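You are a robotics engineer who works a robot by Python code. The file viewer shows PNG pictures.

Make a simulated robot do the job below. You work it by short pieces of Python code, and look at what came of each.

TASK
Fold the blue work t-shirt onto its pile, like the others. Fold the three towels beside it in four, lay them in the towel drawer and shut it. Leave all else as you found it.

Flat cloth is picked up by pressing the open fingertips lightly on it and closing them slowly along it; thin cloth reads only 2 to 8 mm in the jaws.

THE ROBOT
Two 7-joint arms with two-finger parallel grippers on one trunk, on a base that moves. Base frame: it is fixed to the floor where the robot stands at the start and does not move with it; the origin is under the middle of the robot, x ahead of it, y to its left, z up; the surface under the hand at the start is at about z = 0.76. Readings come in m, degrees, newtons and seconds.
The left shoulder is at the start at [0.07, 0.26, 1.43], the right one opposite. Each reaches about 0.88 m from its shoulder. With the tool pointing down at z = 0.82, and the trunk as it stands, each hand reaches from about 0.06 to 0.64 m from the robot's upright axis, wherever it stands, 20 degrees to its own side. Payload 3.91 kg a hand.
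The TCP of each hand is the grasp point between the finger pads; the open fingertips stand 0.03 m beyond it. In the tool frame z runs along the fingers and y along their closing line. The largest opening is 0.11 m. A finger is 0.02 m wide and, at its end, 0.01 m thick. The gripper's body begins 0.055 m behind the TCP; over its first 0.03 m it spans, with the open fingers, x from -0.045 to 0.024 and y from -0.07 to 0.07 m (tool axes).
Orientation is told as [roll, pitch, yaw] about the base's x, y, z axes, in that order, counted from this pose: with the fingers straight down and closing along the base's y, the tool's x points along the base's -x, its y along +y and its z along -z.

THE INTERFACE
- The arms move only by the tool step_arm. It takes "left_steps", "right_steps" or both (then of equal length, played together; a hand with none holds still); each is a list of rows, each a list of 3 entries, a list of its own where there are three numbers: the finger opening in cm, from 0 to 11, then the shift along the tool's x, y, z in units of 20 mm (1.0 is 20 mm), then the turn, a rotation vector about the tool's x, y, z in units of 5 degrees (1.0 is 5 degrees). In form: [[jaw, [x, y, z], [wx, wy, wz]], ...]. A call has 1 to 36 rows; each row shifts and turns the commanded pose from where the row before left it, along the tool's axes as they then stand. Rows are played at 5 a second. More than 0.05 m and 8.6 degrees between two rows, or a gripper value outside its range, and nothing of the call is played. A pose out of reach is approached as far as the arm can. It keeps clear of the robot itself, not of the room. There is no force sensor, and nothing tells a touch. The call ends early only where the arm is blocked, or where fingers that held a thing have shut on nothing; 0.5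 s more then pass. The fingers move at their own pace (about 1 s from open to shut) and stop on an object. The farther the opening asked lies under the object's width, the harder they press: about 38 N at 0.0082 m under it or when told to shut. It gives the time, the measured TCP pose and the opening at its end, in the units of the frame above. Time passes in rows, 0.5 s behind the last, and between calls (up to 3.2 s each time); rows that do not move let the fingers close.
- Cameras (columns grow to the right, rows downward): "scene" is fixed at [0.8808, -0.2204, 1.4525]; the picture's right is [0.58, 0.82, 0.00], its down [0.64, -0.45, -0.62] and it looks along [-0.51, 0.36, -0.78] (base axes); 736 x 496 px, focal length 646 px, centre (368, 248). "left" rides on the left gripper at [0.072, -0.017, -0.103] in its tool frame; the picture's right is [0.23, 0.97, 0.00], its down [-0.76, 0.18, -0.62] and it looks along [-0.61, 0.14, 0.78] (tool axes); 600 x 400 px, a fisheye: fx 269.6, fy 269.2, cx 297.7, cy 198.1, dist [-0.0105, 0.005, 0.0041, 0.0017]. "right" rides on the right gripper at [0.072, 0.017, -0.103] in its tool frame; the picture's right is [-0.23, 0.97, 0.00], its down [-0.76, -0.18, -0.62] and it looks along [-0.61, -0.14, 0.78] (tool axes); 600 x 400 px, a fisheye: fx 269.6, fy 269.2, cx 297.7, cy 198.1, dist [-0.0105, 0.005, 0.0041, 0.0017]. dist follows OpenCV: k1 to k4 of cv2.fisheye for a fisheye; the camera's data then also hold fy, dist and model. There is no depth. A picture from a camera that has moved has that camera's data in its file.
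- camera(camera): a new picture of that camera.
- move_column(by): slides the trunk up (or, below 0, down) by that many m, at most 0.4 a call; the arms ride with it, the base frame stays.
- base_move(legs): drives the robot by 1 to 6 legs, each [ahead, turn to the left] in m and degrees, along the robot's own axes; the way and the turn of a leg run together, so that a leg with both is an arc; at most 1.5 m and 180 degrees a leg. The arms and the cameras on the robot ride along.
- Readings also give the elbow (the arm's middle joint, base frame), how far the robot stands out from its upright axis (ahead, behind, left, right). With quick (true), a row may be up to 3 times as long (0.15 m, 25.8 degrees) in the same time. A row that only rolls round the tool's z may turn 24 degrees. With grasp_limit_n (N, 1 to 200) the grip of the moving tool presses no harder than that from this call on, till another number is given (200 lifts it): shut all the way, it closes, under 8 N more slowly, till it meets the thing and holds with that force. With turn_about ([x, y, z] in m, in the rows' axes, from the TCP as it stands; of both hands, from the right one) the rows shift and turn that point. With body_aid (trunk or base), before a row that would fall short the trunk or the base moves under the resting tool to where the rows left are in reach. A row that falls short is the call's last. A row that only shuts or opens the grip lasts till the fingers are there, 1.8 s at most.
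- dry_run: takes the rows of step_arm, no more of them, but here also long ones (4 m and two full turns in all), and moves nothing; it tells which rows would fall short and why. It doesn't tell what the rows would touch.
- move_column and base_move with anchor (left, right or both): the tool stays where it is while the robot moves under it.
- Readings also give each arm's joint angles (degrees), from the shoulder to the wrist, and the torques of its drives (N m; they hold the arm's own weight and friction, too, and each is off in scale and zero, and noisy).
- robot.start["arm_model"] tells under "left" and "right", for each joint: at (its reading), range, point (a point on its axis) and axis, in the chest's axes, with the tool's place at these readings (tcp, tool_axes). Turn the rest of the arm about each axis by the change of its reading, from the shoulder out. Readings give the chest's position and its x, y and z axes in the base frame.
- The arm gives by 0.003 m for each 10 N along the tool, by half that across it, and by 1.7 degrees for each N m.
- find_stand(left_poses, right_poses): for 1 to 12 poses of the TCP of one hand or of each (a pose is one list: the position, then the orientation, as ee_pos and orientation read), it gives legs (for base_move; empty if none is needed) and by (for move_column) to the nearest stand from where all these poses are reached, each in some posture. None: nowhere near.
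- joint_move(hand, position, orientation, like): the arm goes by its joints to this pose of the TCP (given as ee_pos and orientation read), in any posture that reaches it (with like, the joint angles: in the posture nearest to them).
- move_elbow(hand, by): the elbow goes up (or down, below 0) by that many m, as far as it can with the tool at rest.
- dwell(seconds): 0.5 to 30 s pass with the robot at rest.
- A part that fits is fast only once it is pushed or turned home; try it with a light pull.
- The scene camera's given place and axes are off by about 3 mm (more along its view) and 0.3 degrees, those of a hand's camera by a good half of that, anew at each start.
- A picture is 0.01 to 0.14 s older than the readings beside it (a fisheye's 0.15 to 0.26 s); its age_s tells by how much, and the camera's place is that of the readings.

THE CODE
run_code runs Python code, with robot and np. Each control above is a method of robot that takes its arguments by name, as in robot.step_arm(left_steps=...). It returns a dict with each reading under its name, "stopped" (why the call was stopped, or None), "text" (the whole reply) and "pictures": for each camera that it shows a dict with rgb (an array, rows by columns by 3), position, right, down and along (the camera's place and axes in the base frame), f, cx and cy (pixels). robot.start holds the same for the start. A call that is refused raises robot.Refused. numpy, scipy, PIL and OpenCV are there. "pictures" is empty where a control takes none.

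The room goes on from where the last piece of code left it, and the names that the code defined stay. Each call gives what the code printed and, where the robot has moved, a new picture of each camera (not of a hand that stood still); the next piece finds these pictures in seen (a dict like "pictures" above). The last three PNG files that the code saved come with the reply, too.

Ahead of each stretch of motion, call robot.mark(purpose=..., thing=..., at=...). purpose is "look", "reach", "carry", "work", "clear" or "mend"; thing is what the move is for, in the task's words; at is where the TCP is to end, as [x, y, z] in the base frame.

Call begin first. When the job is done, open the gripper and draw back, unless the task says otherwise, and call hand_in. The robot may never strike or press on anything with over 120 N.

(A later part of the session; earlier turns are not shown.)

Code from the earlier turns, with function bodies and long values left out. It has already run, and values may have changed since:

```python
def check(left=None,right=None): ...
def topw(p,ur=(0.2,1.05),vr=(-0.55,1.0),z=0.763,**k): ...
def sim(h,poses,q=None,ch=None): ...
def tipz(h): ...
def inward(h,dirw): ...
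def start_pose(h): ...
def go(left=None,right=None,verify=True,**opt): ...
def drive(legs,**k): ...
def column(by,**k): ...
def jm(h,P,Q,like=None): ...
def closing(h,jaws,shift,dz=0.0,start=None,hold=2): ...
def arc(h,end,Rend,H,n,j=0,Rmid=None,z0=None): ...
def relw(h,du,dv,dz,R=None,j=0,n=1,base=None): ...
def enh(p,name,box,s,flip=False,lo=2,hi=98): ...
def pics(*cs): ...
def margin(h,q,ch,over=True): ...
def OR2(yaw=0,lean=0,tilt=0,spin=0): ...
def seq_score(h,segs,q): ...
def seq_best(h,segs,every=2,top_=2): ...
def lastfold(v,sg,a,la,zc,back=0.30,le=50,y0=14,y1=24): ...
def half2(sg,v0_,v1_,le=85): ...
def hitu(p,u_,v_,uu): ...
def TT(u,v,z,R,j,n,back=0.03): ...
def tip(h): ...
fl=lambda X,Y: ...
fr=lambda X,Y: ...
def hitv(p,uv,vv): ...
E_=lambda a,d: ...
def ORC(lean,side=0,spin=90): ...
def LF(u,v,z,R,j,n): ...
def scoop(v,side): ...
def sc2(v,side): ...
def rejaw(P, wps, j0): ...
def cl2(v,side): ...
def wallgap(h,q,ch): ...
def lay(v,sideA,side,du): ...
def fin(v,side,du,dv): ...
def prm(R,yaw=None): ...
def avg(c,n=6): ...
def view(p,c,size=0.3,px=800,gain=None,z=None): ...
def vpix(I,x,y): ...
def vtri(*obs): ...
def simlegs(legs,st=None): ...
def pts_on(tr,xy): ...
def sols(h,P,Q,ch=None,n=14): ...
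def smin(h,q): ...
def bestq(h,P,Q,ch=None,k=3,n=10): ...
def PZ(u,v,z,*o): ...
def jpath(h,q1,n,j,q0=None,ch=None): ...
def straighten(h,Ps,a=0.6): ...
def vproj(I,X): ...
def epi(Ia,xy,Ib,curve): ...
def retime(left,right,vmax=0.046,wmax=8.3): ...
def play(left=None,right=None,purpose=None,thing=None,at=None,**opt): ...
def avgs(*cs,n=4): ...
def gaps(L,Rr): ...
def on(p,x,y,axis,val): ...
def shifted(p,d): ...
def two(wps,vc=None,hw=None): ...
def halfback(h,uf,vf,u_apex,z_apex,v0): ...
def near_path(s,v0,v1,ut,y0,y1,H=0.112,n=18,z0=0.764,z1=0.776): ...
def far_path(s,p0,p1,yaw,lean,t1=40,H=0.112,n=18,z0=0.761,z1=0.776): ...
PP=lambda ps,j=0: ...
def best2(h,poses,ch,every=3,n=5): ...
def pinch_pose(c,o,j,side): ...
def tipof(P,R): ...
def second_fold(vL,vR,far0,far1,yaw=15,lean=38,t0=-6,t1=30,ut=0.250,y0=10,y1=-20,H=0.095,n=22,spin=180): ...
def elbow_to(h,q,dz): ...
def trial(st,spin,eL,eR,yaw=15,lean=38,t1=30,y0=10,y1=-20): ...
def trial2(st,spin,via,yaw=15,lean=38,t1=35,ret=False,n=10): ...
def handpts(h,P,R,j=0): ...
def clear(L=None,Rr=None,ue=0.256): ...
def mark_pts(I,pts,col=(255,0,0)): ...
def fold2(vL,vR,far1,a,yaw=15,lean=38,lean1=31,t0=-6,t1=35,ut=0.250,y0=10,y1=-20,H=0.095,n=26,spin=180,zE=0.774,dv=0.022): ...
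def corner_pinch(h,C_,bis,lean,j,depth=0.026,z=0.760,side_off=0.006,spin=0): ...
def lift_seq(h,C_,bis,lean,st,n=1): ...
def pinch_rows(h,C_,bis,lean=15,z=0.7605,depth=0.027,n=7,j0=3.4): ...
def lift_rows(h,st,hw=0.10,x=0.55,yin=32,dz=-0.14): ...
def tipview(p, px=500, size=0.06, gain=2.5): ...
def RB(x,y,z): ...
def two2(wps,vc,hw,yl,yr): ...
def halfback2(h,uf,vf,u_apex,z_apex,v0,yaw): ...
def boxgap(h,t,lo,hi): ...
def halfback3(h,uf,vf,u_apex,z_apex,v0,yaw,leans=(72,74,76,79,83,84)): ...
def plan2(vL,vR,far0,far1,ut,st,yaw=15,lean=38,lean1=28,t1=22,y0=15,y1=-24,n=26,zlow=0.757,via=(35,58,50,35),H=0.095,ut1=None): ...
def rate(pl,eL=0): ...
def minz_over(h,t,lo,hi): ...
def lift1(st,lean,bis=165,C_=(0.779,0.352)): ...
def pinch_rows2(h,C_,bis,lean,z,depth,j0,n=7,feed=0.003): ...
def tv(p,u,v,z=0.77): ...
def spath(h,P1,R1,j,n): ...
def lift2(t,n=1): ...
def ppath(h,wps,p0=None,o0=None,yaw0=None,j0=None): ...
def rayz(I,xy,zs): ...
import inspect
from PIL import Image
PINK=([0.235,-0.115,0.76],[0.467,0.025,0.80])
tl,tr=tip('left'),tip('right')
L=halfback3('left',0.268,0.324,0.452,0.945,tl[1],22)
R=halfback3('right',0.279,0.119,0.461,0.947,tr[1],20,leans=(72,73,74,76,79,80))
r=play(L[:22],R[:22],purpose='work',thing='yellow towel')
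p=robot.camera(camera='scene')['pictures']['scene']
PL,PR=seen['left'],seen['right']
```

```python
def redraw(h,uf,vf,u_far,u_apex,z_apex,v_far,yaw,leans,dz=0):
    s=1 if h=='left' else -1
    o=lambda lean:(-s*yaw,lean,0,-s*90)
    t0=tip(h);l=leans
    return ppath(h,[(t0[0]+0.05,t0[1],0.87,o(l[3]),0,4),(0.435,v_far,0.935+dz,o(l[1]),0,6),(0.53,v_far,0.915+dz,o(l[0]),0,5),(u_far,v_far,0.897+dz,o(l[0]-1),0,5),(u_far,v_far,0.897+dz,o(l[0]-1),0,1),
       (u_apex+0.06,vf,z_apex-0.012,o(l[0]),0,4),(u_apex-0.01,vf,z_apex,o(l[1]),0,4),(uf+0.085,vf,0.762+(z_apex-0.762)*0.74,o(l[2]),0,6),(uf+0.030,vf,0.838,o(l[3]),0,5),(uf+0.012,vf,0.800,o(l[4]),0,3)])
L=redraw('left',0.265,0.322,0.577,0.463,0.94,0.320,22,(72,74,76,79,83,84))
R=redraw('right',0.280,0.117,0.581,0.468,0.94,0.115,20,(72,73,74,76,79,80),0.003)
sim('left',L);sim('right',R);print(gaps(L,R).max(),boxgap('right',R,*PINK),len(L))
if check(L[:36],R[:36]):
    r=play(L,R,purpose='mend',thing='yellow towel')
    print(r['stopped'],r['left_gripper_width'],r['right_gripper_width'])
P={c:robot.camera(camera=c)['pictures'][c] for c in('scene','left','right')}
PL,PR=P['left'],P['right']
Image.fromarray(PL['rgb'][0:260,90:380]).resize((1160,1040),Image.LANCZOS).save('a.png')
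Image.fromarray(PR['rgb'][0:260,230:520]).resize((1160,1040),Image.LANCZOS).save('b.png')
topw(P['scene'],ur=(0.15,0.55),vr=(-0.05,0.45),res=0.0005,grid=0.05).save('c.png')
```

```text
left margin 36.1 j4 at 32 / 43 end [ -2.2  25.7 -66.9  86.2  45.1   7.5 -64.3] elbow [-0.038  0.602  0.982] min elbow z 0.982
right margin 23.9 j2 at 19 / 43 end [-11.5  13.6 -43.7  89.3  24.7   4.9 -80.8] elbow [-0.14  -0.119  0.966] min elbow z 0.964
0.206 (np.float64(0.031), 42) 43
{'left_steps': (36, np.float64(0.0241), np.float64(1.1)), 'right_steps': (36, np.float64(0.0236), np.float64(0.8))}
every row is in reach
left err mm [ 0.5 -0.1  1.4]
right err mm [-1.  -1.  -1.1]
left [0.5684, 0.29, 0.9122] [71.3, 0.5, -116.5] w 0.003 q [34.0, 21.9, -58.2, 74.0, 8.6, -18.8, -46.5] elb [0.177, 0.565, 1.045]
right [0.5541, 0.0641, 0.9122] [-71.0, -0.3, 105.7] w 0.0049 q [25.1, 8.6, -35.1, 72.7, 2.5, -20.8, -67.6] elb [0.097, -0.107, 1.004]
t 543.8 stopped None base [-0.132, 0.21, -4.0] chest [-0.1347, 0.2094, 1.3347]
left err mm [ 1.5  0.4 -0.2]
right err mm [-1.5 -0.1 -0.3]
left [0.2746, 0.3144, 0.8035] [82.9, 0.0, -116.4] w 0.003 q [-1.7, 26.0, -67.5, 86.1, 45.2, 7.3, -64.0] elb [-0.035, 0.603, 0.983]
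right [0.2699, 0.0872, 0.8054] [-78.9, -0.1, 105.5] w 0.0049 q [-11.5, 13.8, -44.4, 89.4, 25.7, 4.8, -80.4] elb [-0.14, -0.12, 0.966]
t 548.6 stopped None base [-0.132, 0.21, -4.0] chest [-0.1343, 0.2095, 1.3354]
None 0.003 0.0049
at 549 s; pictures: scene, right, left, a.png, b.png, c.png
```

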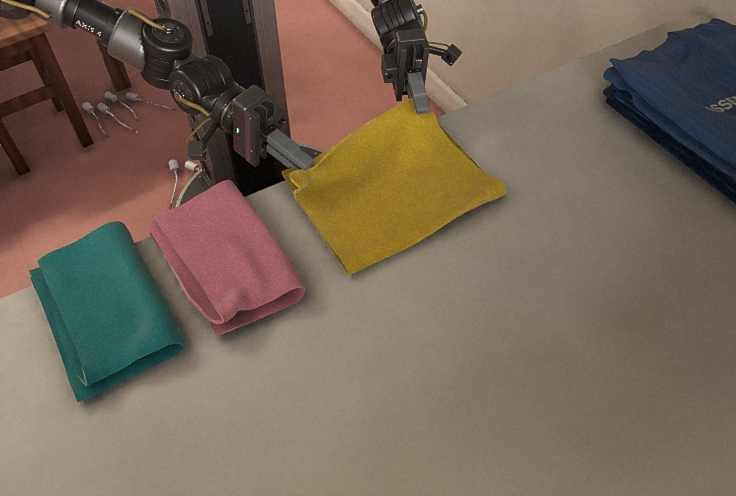

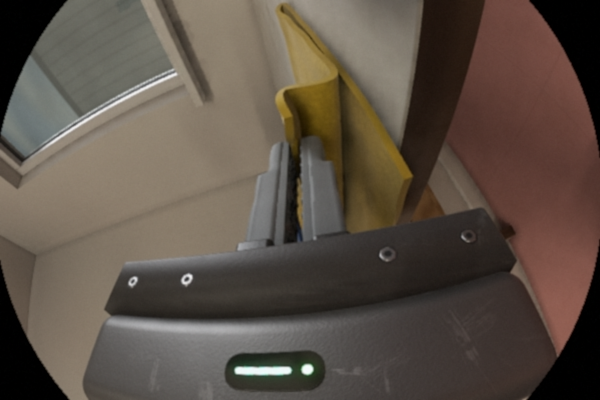

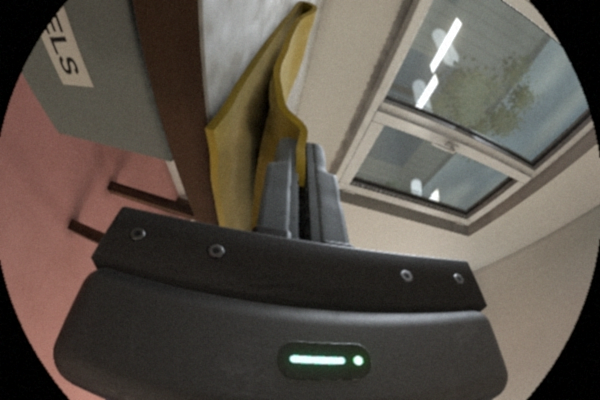

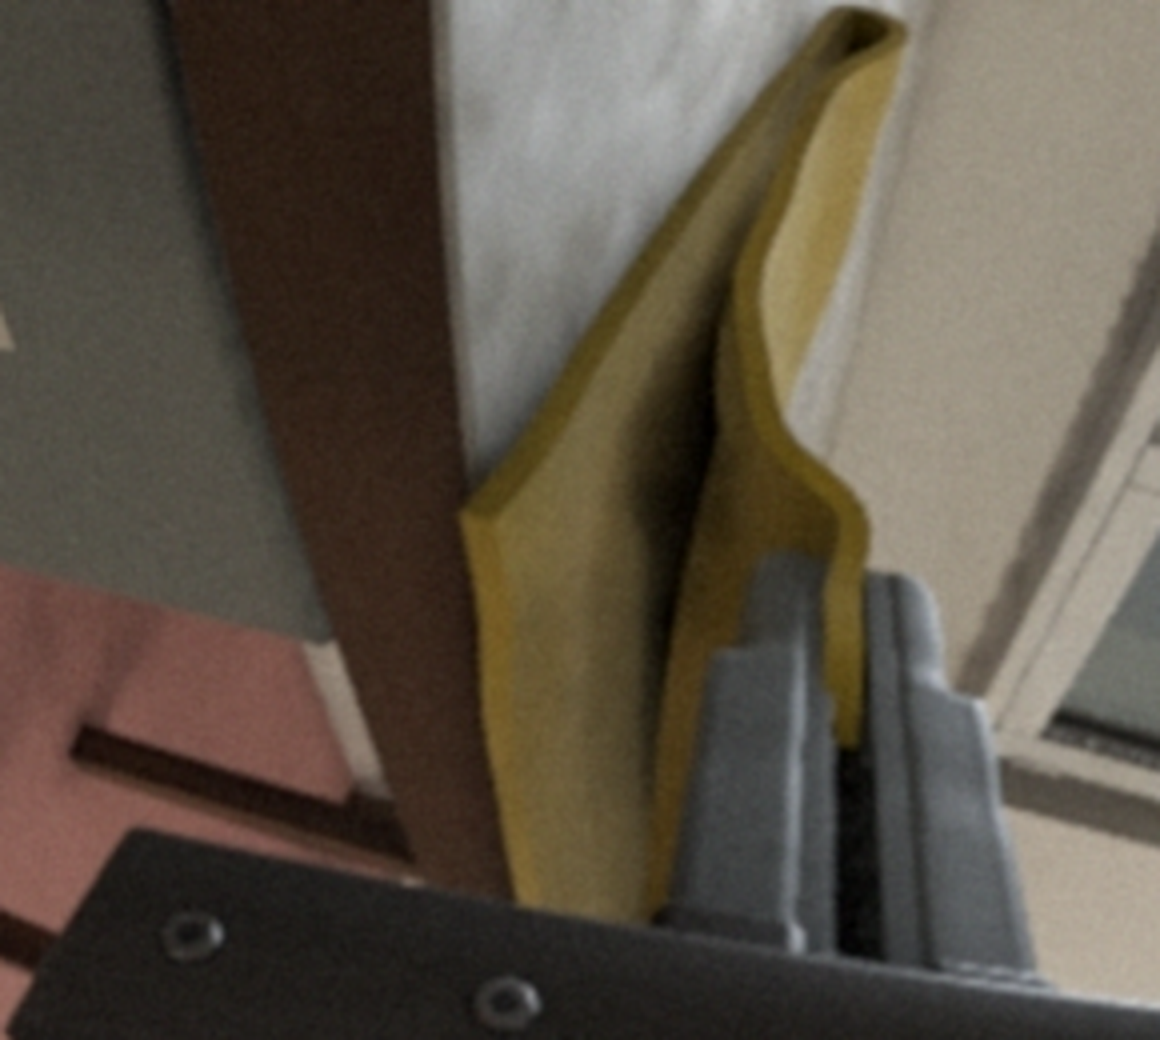

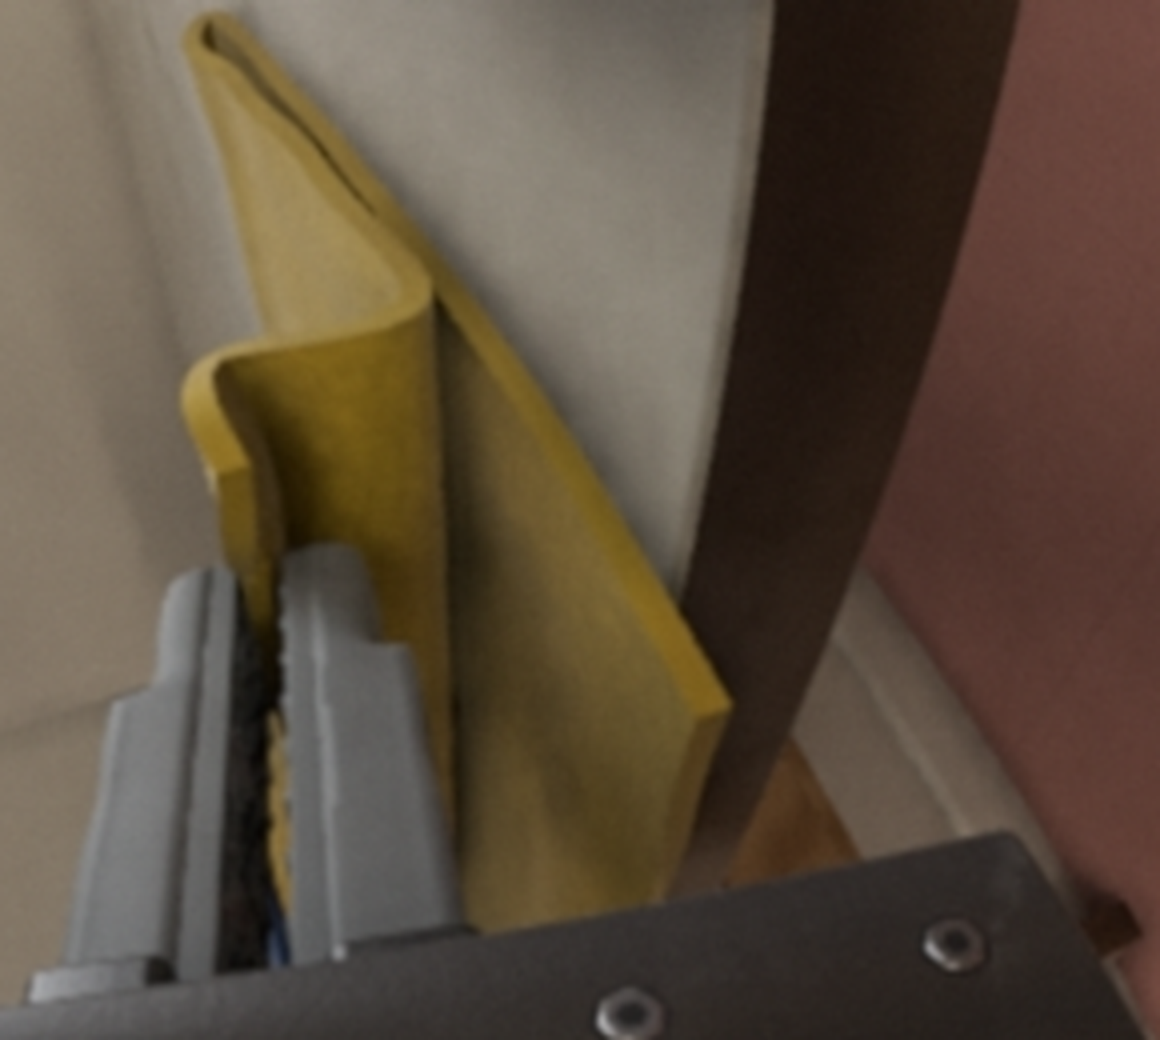

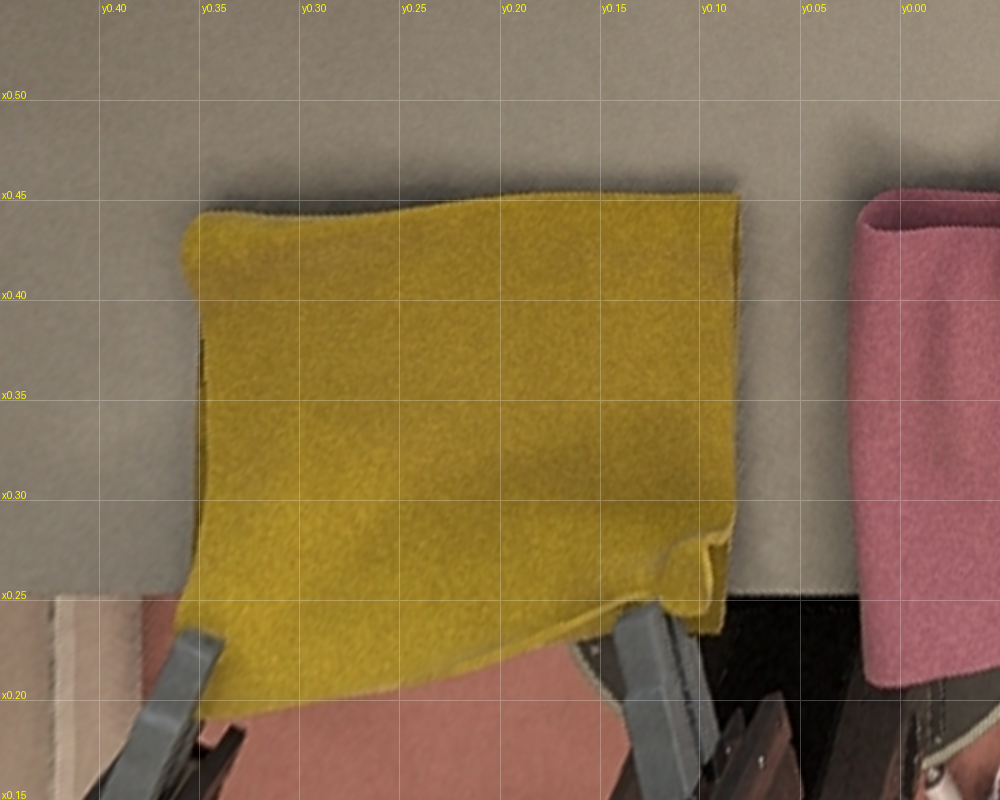

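```python
for nm,(x,y) in dict(corner=(90+470/4,515/4),cross=(90+482/4,490/4),mid=(90+600/4,320/4),fold=(90+830/4,15/4),edge1=(90+450/4,200/4),edge2=(90+475/4,450/4)).items():print('L',nm,on(PL,x,y,2,0.761).round(4),on(PL,x,y,2,0.757).round(4))
for nm,(x,y) in dict(corner=(230+728/4,706/4),cross=(230+682/4,610/4),mid=(230+500/4,340/4),fold=(230+222/4,15/4),edge1=(230+755/4,200/4),edge2=(230+700/4,520/4)).items():print('R',nm,on(PR,x,y,2,0.761).round(4),on(PR,x,y,2,0.757).round(4))
for nm,(x,y) in dict(c=(232,470),b1=(200,395),b2=(225,358),k=(425,305)).items():print('R top',nm,on(PR,230+x/4,y/4,1,0.084).round(4))
for nm,(x,y) in dict(c=(848,745),b1=(855,520),b2=(770,420),k=(745,290)).items():print('L top',nm,on(PL,90+x/4,y/4,1,0.338).round(4))
print(tip('left'),tip('right'))
```

```text
L corner [0.251 0.359 0.761] [0.259 0.351 0.757]
L cross [0.255 0.36  0.761] [0.262 0.351 0.757]
L mid [0.292 0.356 0.761] [0.303 0.347 0.757]
L fold [0.447 0.348 0.761] [0.475 0.338 0.757]
L edge1 [0.254 0.395 0.761] [0.261 0.39  0.757]
L edge2 [0.254 0.366 0.761] [0.262 0.358 0.757]
R corner [0.238 0.09  0.761] [0.242 0.097 0.757]
R cross [0.249 0.087 0.761] [0.254 0.094 0.757]
R mid [0.297 0.085 0.761] [0.306 0.092 0.757]
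R fold [0.458 0.082 0.761] [0.482 0.089 0.757]
R edge1 [0.248 0.04  0.761] [0.254 0.043 0.757]
R edge2 [0.249 0.074 0.761] [0.254 0.08  0.757]
R top c [0.284 0.084 0.8  ]
R top b1 [0.3   0.084 0.8  ]
R top b2 [0.307 0.084 0.795]
R top k [0.307 0.084 0.768]
L top c [0.249 0.338 0.805]
L top b1 [0.284 0.338 0.799]
L top b2 [0.3   0.338 0.784]
L top k [0.331 0.338 0.772]
[0.2784 0.3224 0.7998] [0.2905 0.1167 0.7996]
at 549 s; pictures: none, as the robot has not moved
```

```python
oL=lambda l:(-22,l,0,-90);oR=lambda l:(20,l,0,90)
L=ppath('left',[(0.283,0.333,0.783,oL(80),0,3),(0.283,0.333,0.7725,oL(79),0,3),(0.283,0.333,0.7725,oL(79),0,1),(0.265,0.333,0.7725,oL(79),0,5)])
R=ppath('right',[(0.279,0.124,0.792,oR(79),0,3),(0.274,0.124,0.785,oR(80),0,3),(0.274,0.124,0.785,oR(80),0,1),(0.269,0.124,0.783,oR(80),0,5)])
print(gaps(L,R),boxgap('right',R,*PINK),boxgap('left',L,[0.258,-0.5,0.60],[1.0,1.0,0.76]))
if check(L,R):
    r=play(L,R,purpose='work',thing='yellow towel')
    print(r['stopped'],r['left_gripper_width'],r['right_gripper_width'])
P={c:robot.camera(camera=c)['pictures'][c] for c in('scene','left','right')}
PL,PR=P['left'],P['right']
Image.fromarray(PL['rgb'][0:260,90:380]).resize((1160,1040),Image.LANCZOS).save('a.png')
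Image.fromarray(PR['rgb'][0:260,230:520]).resize((1160,1040),Image.LANCZOS).save('b.png')
topw(P['scene'],ur=(0.15,0.55),vr=(-0.05,0.45),res=0.0005,grid=0.05).save('c.png')
```

```text
[0.207 0.209 0.209 0.209 0.21  0.21  0.21  0.21  0.209 0.209 0.209 0.209] (np.float64(0.036), 0) (np.float64(0.003), 5)
{'left_steps': (12, np.float64(0.0084), np.float64(1.3)), 'right_steps': (12, np.float64(0.0069), np.float64(0.5))}
every row is in reach
left err mm [3.2 0.  2.1]
right err mm [-1.2  0.6 -0.5]
left [0.2655, 0.3257, 0.7803] [79.8, 0.4, -116.4] w 0.003 q [-2.7, 26.2, -67.0, 83.6, 44.2, 7.1, -62.8] elb [-0.041, 0.605, 0.983]
right [0.2477, 0.0965, 0.7877] [-79.5, 0.0, 105.7] w 0.0049 q [-13.2, 12.4, -45.2, 85.6, 26.9, 9.9, -80.7] elb [-0.151, -0.11, 0.966]
t 551.4 stopped None base [-0.132, 0.21, -4.0] chest [-0.1347, 0.2093, 1.3354]
None 0.003 0.0049
at 551 s; pictures: scene, right, left, a.png, b.png, c.png
```

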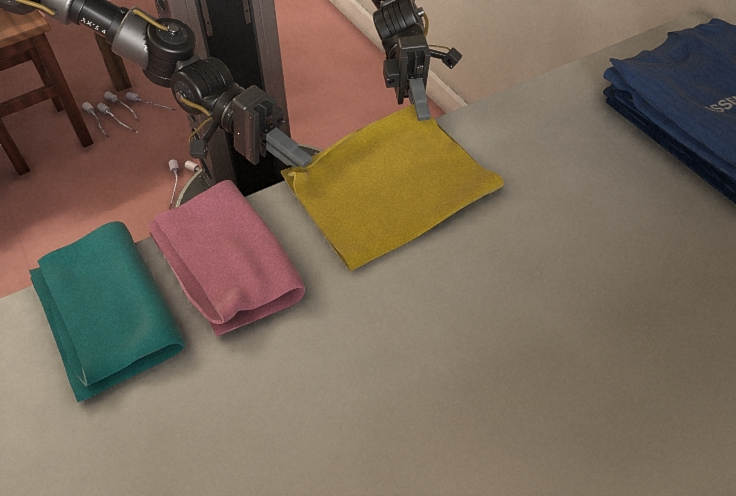

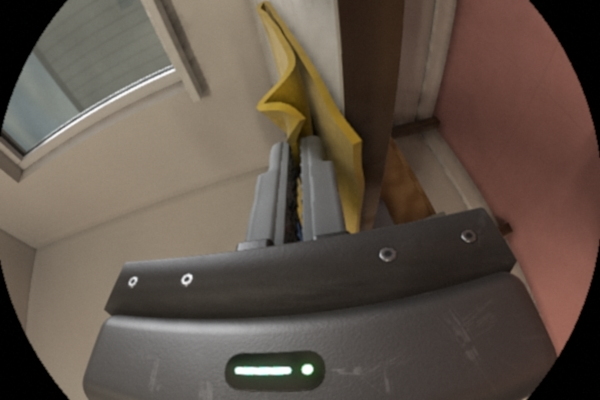

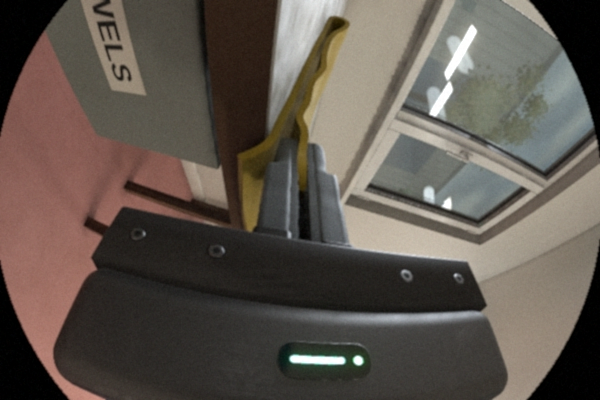

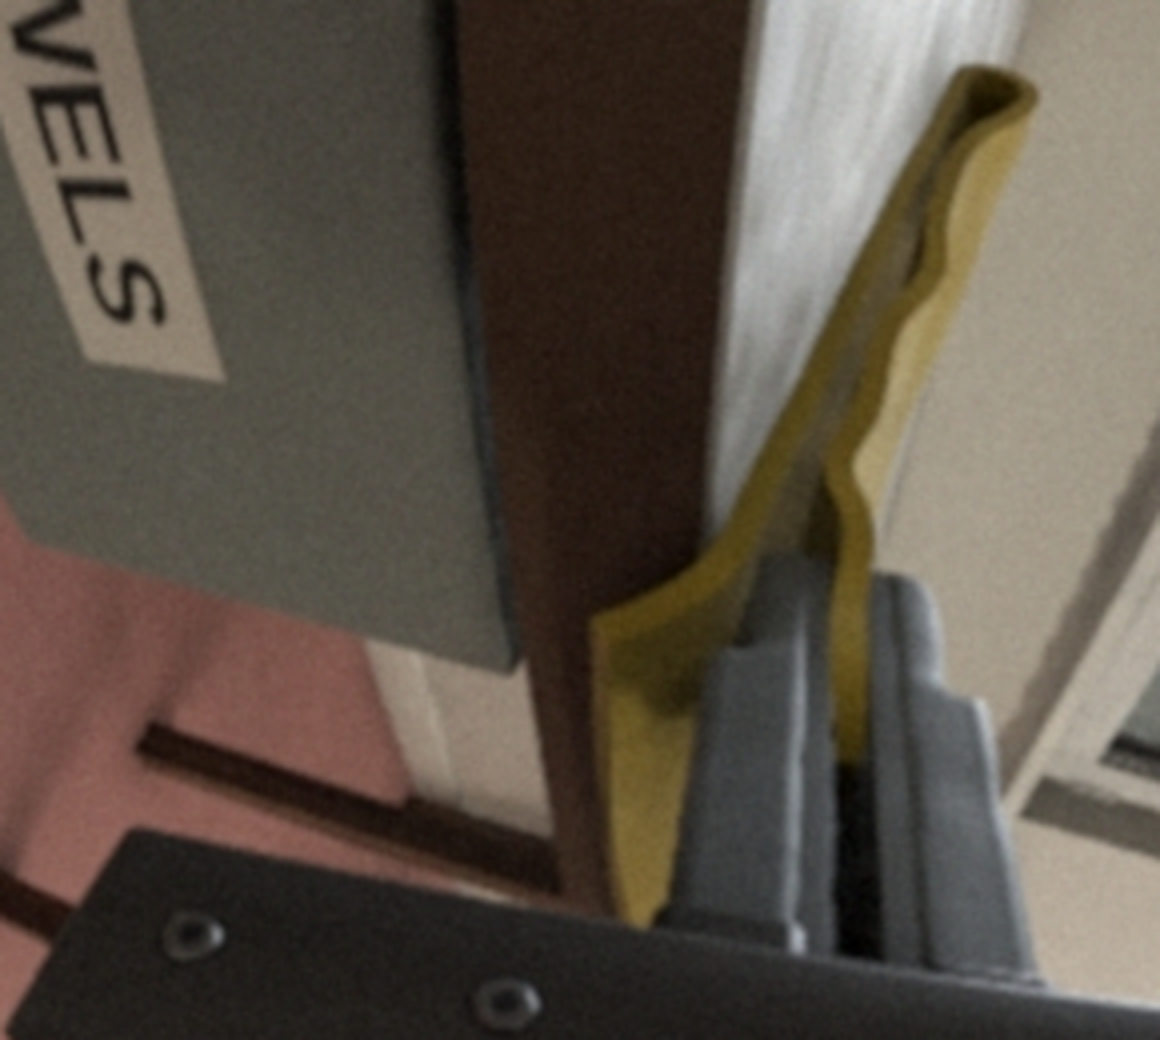

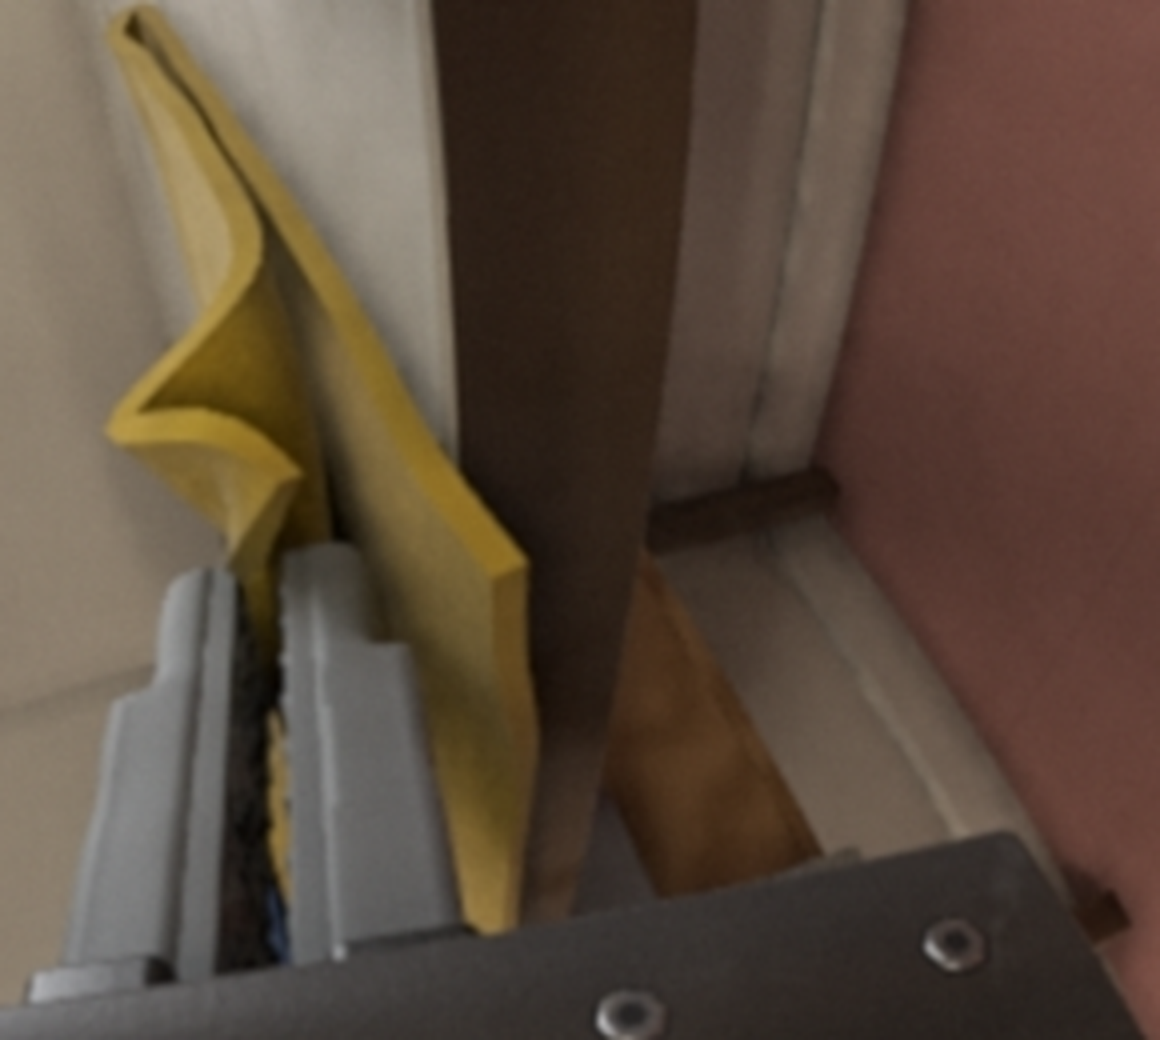

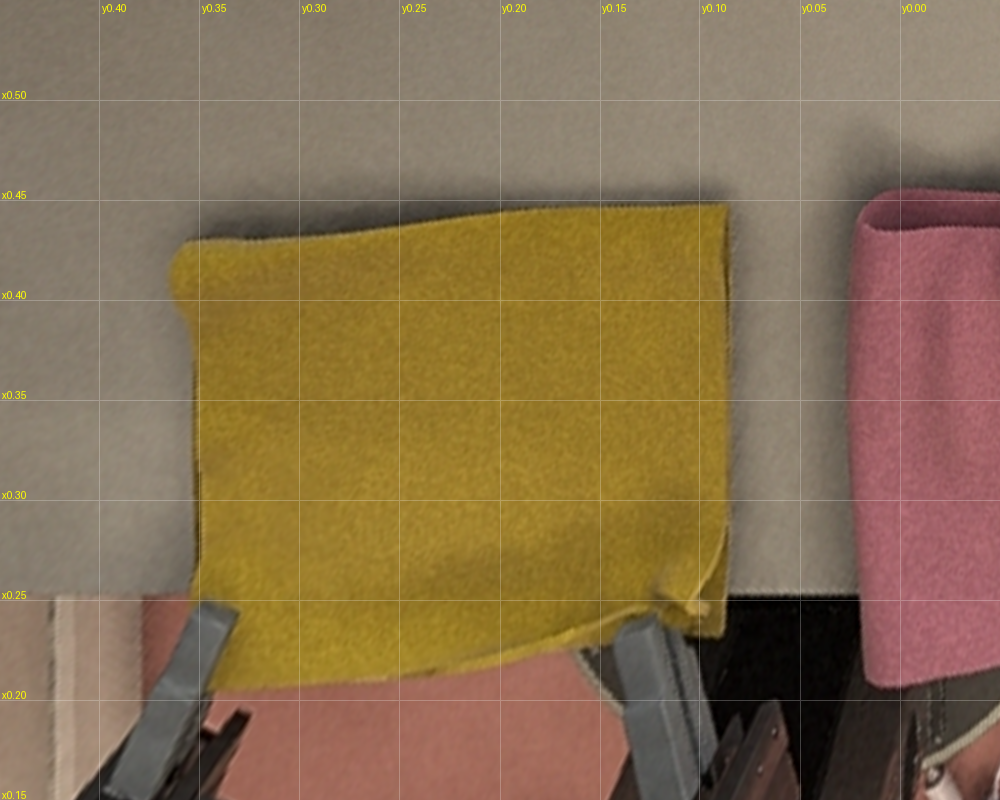

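```python
L=ppath('left',[(0.273,0.334,0.781,oL(81),0,2),(0.274,0.334,0.785,oL(82),1.4,3),(0.262,0.340,0.789,oL(82),1.4,2),(0.205,0.356,0.797,oL(82),1.4,5)])
R=ppath('right',[(0.269,0.124,0.783,oR(80),0,2),(0.269,0.124,0.786,oR(80),1.4,3),(0.257,0.120,0.790,oR(80),1.4,2),(0.205,0.110,0.803,oR(80),1.4,5)])
print(boxgap('right',R,*PINK),boxgap('left',L,[0.258,-0.5,0.60],[1.0,1.0,0.76]))
if check(L,R):
    r=play(L,R,purpose='clear',thing='yellow towel')
    print(r['stopped'],r['left_gripper_width'],r['right_gripper_width'])
P={c:robot.camera(camera=c)['pictures'][c] for c in('scene','left','right')}
PL,PR=P['left'],P['right']
Image.fromarray(PL['rgb'][0:260,90:380]).resize((1160,1040),Image.LANCZOS).save('a.png')
Image.fromarray(PR['rgb'][0:260,230:520]).resize((1160,1040),Image.LANCZOS).save('b.png')
topw(P['scene'],ur=(0.15,0.55),vr=(-0.05,0.45),res=0.0005,grid=0.05,z=0.768).save('c.png')
```

```text
(np.float64(0.053), 0) (np.float64(0.006), 2)
{'left_steps': (12, np.float64(0.0149), np.float64(1.2)), 'right_steps': (12, np.float64(0.0134), np.float64(0.0))}
every row is in reach
left err mm [ 1.5  0.6 -0.8]
right err mm [-0.8 -0.6  0.1]
left [0.2054, 0.3537, 0.8004] [81.9, 0.2, -116.3] w 0.0141 q [-9.4, 31.3, -69.3, 90.8, 50.5, 11.3, -64.9] elb [-0.078, 0.639, 1.0]
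right [0.1833, 0.086, 0.8083] [-79.9, -0.3, 105.7] w 0.0137 q [-21.7, 16.6, -46.6, 94.8, 29.9, 11.3, -83.3] elb [-0.205, -0.133, 0.984]
t 554.4 stopped None base [-0.132, 0.21, -4.0] chest [-0.1341, 0.2093, 1.3353]
None 0.0141 0.0137
at 555 s; pictures: scene, right, left, a.png, b.png, c.png
```

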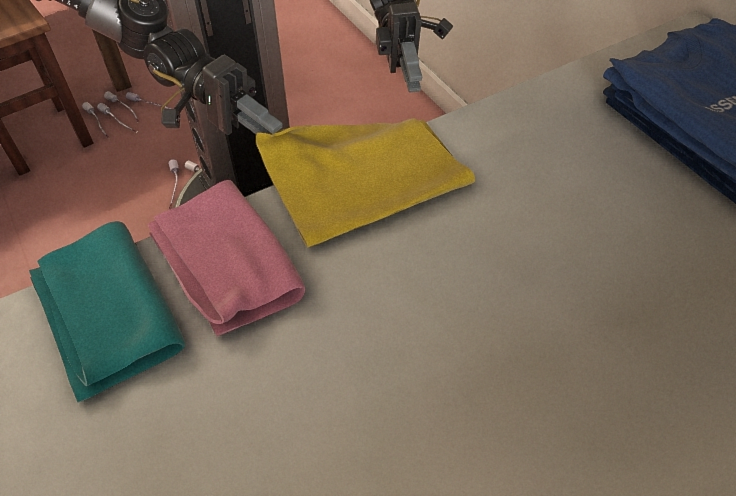

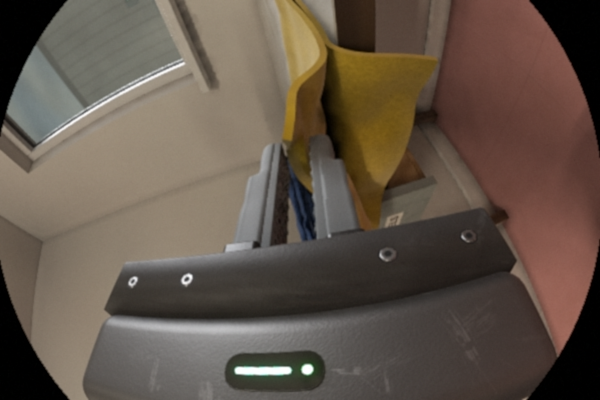

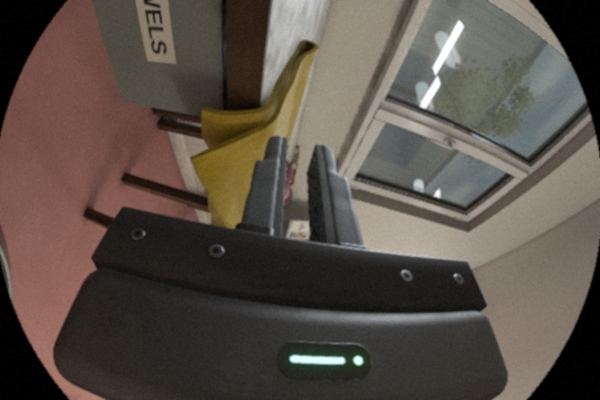

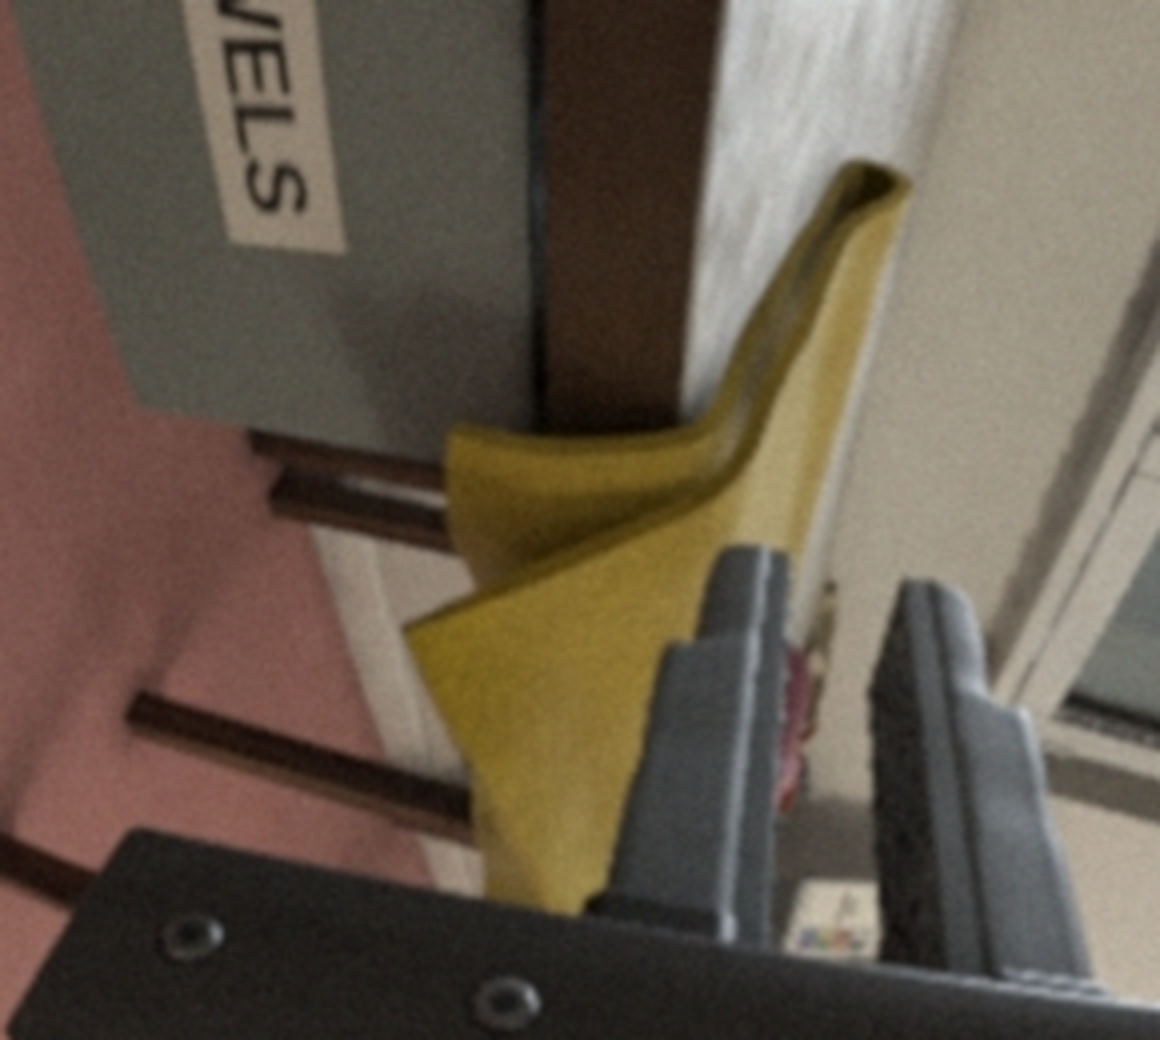

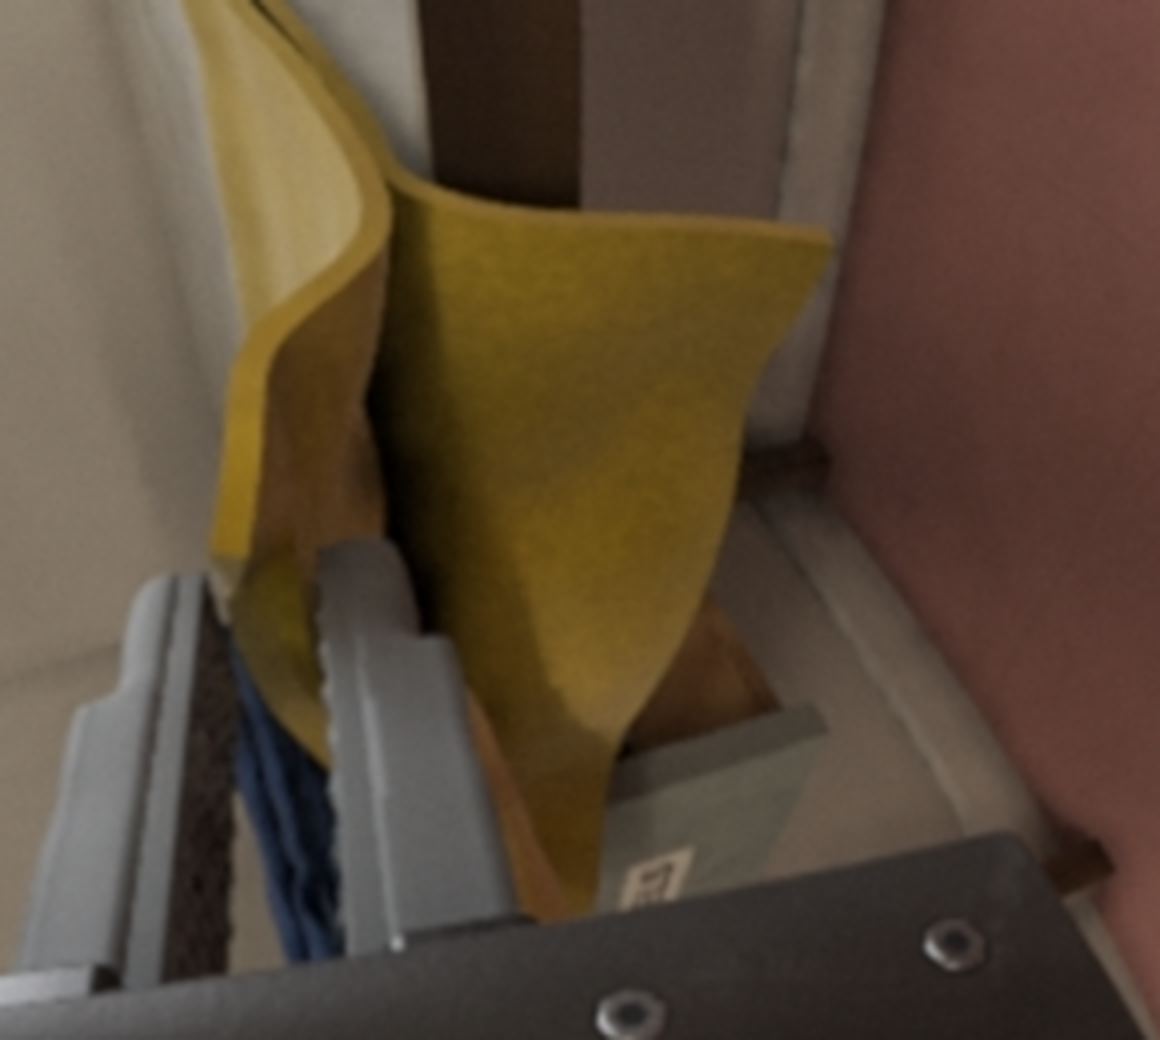

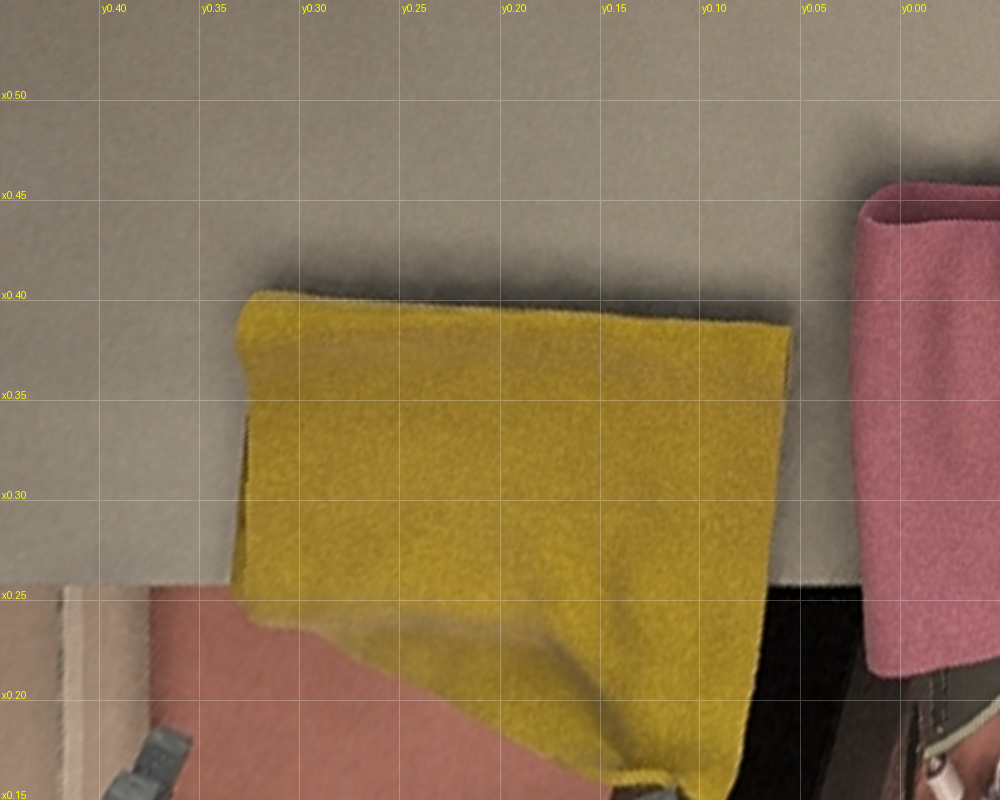

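```python
for v in(0.330,0.336):
  for nm,(x,y) in dict(corner=(455,432),bend=(715,425),topc=(408,630),topb=(740,465),fold=(870,165)).items():print('L',v,nm,on(PL,90+x/4,y/4,1,v).round(4))
for v in(0.068,0.076):
  for nm,(x,y) in dict(corner=(832,240),mid=(560,215),bend=(400,180),topk=(375,230),topb=(262,340),topc=(230,555)).items():print('R',v,nm,on(PR,230+x/4,y/4,1,v).round(4))
print(tip('left'),tip('right'))
ps=P['scene']
Image.fromarray(ps['rgb'][40:270,190:520]).resize((1320,920),Image.LANCZOS).save('a.png')
```

```text
L 0.33 corner [0.254 0.33  0.714]
L 0.33 bend [0.272 0.33  0.763]
L 0.33 topc [0.206 0.33  0.727]
L 0.33 topb [0.262 0.33  0.771]
L 0.33 fold [0.401 0.33  0.77 ]
L 0.336 corner [0.248 0.336 0.717]
L 0.336 bend [0.265 0.336 0.764]
L 0.336 topc [0.202 0.336 0.73 ]
L 0.336 topb [0.256 0.336 0.772]
L 0.336 fold [0.389 0.336 0.771]
R 0.068 corner [0.207 0.068 0.716]
R 0.068 mid [0.223 0.068 0.75 ]
R 0.068 bend [0.242 0.068 0.766]
R 0.068 topk [0.229 0.068 0.775]
R 0.068 topb [0.21  0.068 0.795]
R 0.068 topc [0.176 0.068 0.806]
R 0.076 corner [0.219 0.076 0.706]
R 0.076 mid [0.237 0.076 0.744]
R 0.076 bend [0.258 0.076 0.762]
R 0.076 topk [0.243 0.076 0.771]
R 0.076 topb [0.221 0.076 0.793]
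R 0.076 topc [0.184 0.076 0.806]
[0.2065 0.3566 0.7962] [0.2043 0.1093 0.803 ]
at 555 s; pictures: a.png
```

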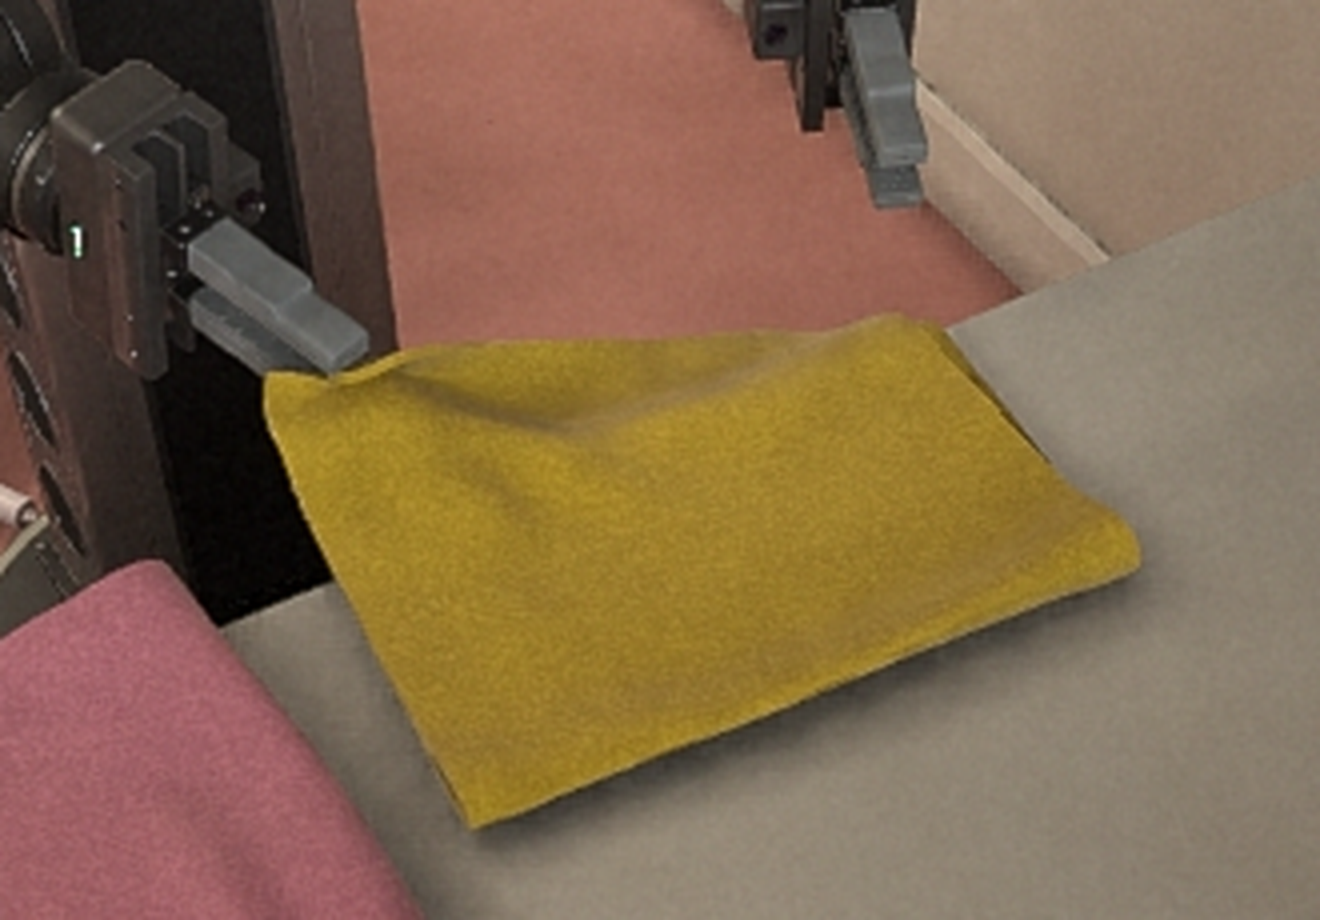

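```python
def presspath(spin,lean,yaw,zt):
    o=(yaw,lean,0,spin)
    return ppath('left',[(0.235,0.335,0.845,(-20,66,0,-90+(spin+90)*0.3),5,4),(0.32,0.235,0.835,(yaw-3,lean+10,0,-90+(spin+90)*0.9),11,6),(0.352,0.197,0.797,o,11,4),(0.352,0.197,zt,o,11,4)])
for spin in(0,-180):
  for lean in(15,25,35):
    zt=0.763+0.01*np.sin(np.radians(lean))
    L=presspath(spin,lean,-8,zt)
    print(spin,lean,end=' ');sim('left',L);clear(L,[(*start_pose('right'),1.4)])
```

```text
0 15 left margin -3.0 j2 at 17 / 18 end [ 14.7 -19.  -32.5  70.5  54.8 -72.4 -27.7] elbow [0.059 0.317 1.001] min elbow z 0.96
left body-table 0.081 @ 17 finger-table 0.003 @ 17
right body-table 0.129 @ 0 finger-table 0.0568 @ 0
hand-hand 0.09 @ 17
0 25 left margin 0.7 j2 at 17 / 18 end [  8.7 -15.3 -35.8  78.2  46.7 -64.  -19. ] elbow [0.025 0.341 0.983] min elbow z 0.958
left body-table 0.074 @ 17 finger-table 0.003 @ 17
right body-table 0.129 @ 0 finger-table 0.0568 @ 0
hand-hand 0.073 @ 17
0 35 left margin 6.0 j2 at 17 / 18 end [  5.2 -10.  -41.3  82.1  40.7 -54.6  -8.3] elbow [0.004 0.374 0.97 ] min elbow z 0.957
left body-table 0.065 @ 17 finger-table 0.003 @ 17
right body-table 0.129 @ 0 finger-table 0.0568 @ 0
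hand-hand 0.062 @ 17
-180 15 left margin 3.7 j7 at 17 / 18 end [  16.5   -8.2  -41.5   76.3   22.4  -80.8 -168.3] elbow [0.076 0.381 0.986] min elbow z 0.974
left body-table 0.076 @ 17 finger-table 0.003 @ 17
right body-table 0.129 @ 0 finger-table 0.0568 @ 0
hand-hand 0.077 @ 17
-180 25 left margin 6.5 j7 at 14 / 18 end [  14.3   -3.6  -49.3   81.    27.3  -72.4 -165.4] elbow [0.063 0.409 0.976] min elbow z 0.976
left body-table 0.065 @ 17 finger-table 0.003 @ 17
right body-table 0.129 @ 0 finger-table 0.0568 @ 0
hand-hand 0.062 @ 17
-180 35 left margin 8.0 j7 at 10 / 18 end [  14.5    1.3  -59.5   83.1   33.2  -63.4 -160. ] elbow [0.062 0.438 0.972] min elbow z 0.972
left body-table 0.053 @ 17 finger-table 0.003 @ 17
right body-table 0.129 @ 0 finger-table 0.0568 @ 0
hand-hand 0.045 @ 17
at 555 s; pictures: none, as the robot has not moved
```

```python
lean=34;zt=0.763+0.01*np.sin(np.radians(lean))
L=presspath(0,lean,-8,zt)
Ld=ppath('left',[(0.394,0.208,zt,(-4,lean,0,0),11,9)],p0=np.array([0.352,0.197,zt]),o0=[-8,lean,0,0])
sim('left',L+Ld)
Rr=ppath('right',[(0.204,0.109,0.803,oR(80),5,3),(0.195,0.107,0.803,oR(80),5,2),(0.145,0.09,0.81,oR(78),5,4)])
sim('right',Rr)
if check(L,None):
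    r=play(L,None,purpose='mend',thing='yellow towel')
    if not r['stopped']:
        r=play(None,Rr,purpose='clear',thing='yellow towel')
P={c:robot.camera(camera=c)['pictures'][c] for c in('scene','left','right')}
```

```text
left margin 3.4 j2 at 26 / 27 end [ 10.4 -12.6 -36.2  75.   38.9 -54.5  -6.3] elbow [0.037 0.357 0.981] min elbow z 0.956
right margin 14.3 wrcol at 8 / 9 end [-29.2  20.5 -47.6 100.3  32.4  12.8 -85.2] elbow [-0.249 -0.155  1.009] min elbow z 0.984
{'left_steps': (18, np.float64(0.0271), np.float64(12.6))}
every row is in reach
left err mm [ 0.9 -0.2  2.7]
left [0.35, 0.174, 0.7962] [0.1, -34.5, -12.4] w 0.1098 q [7.4, -7.6, -45.2, 82.2, 40.4, -57.7, -3.5] elb [0.018, 0.387, 0.969]
t 560.6 stopped None base [-0.132, 0.21, -4.0] chest [-0.1352, 0.2094, 1.3354]
right err mm [-1.9 -0.2 -0.1]
right [0.1211, 0.0709, 0.8161] [-78.0, -0.2, 105.7] w 0.0498 q [-29.4, 20.5, -47.5, 100.3, 32.3, 13.0, -85.0] elb [-0.25, -0.154, 1.009]
t 563.4 stopped None base [-0.132, 0.21, -4.0] chest [-0.1349, 0.2094, 1.3353]
at 564 s; pictures: scene, right, left
```

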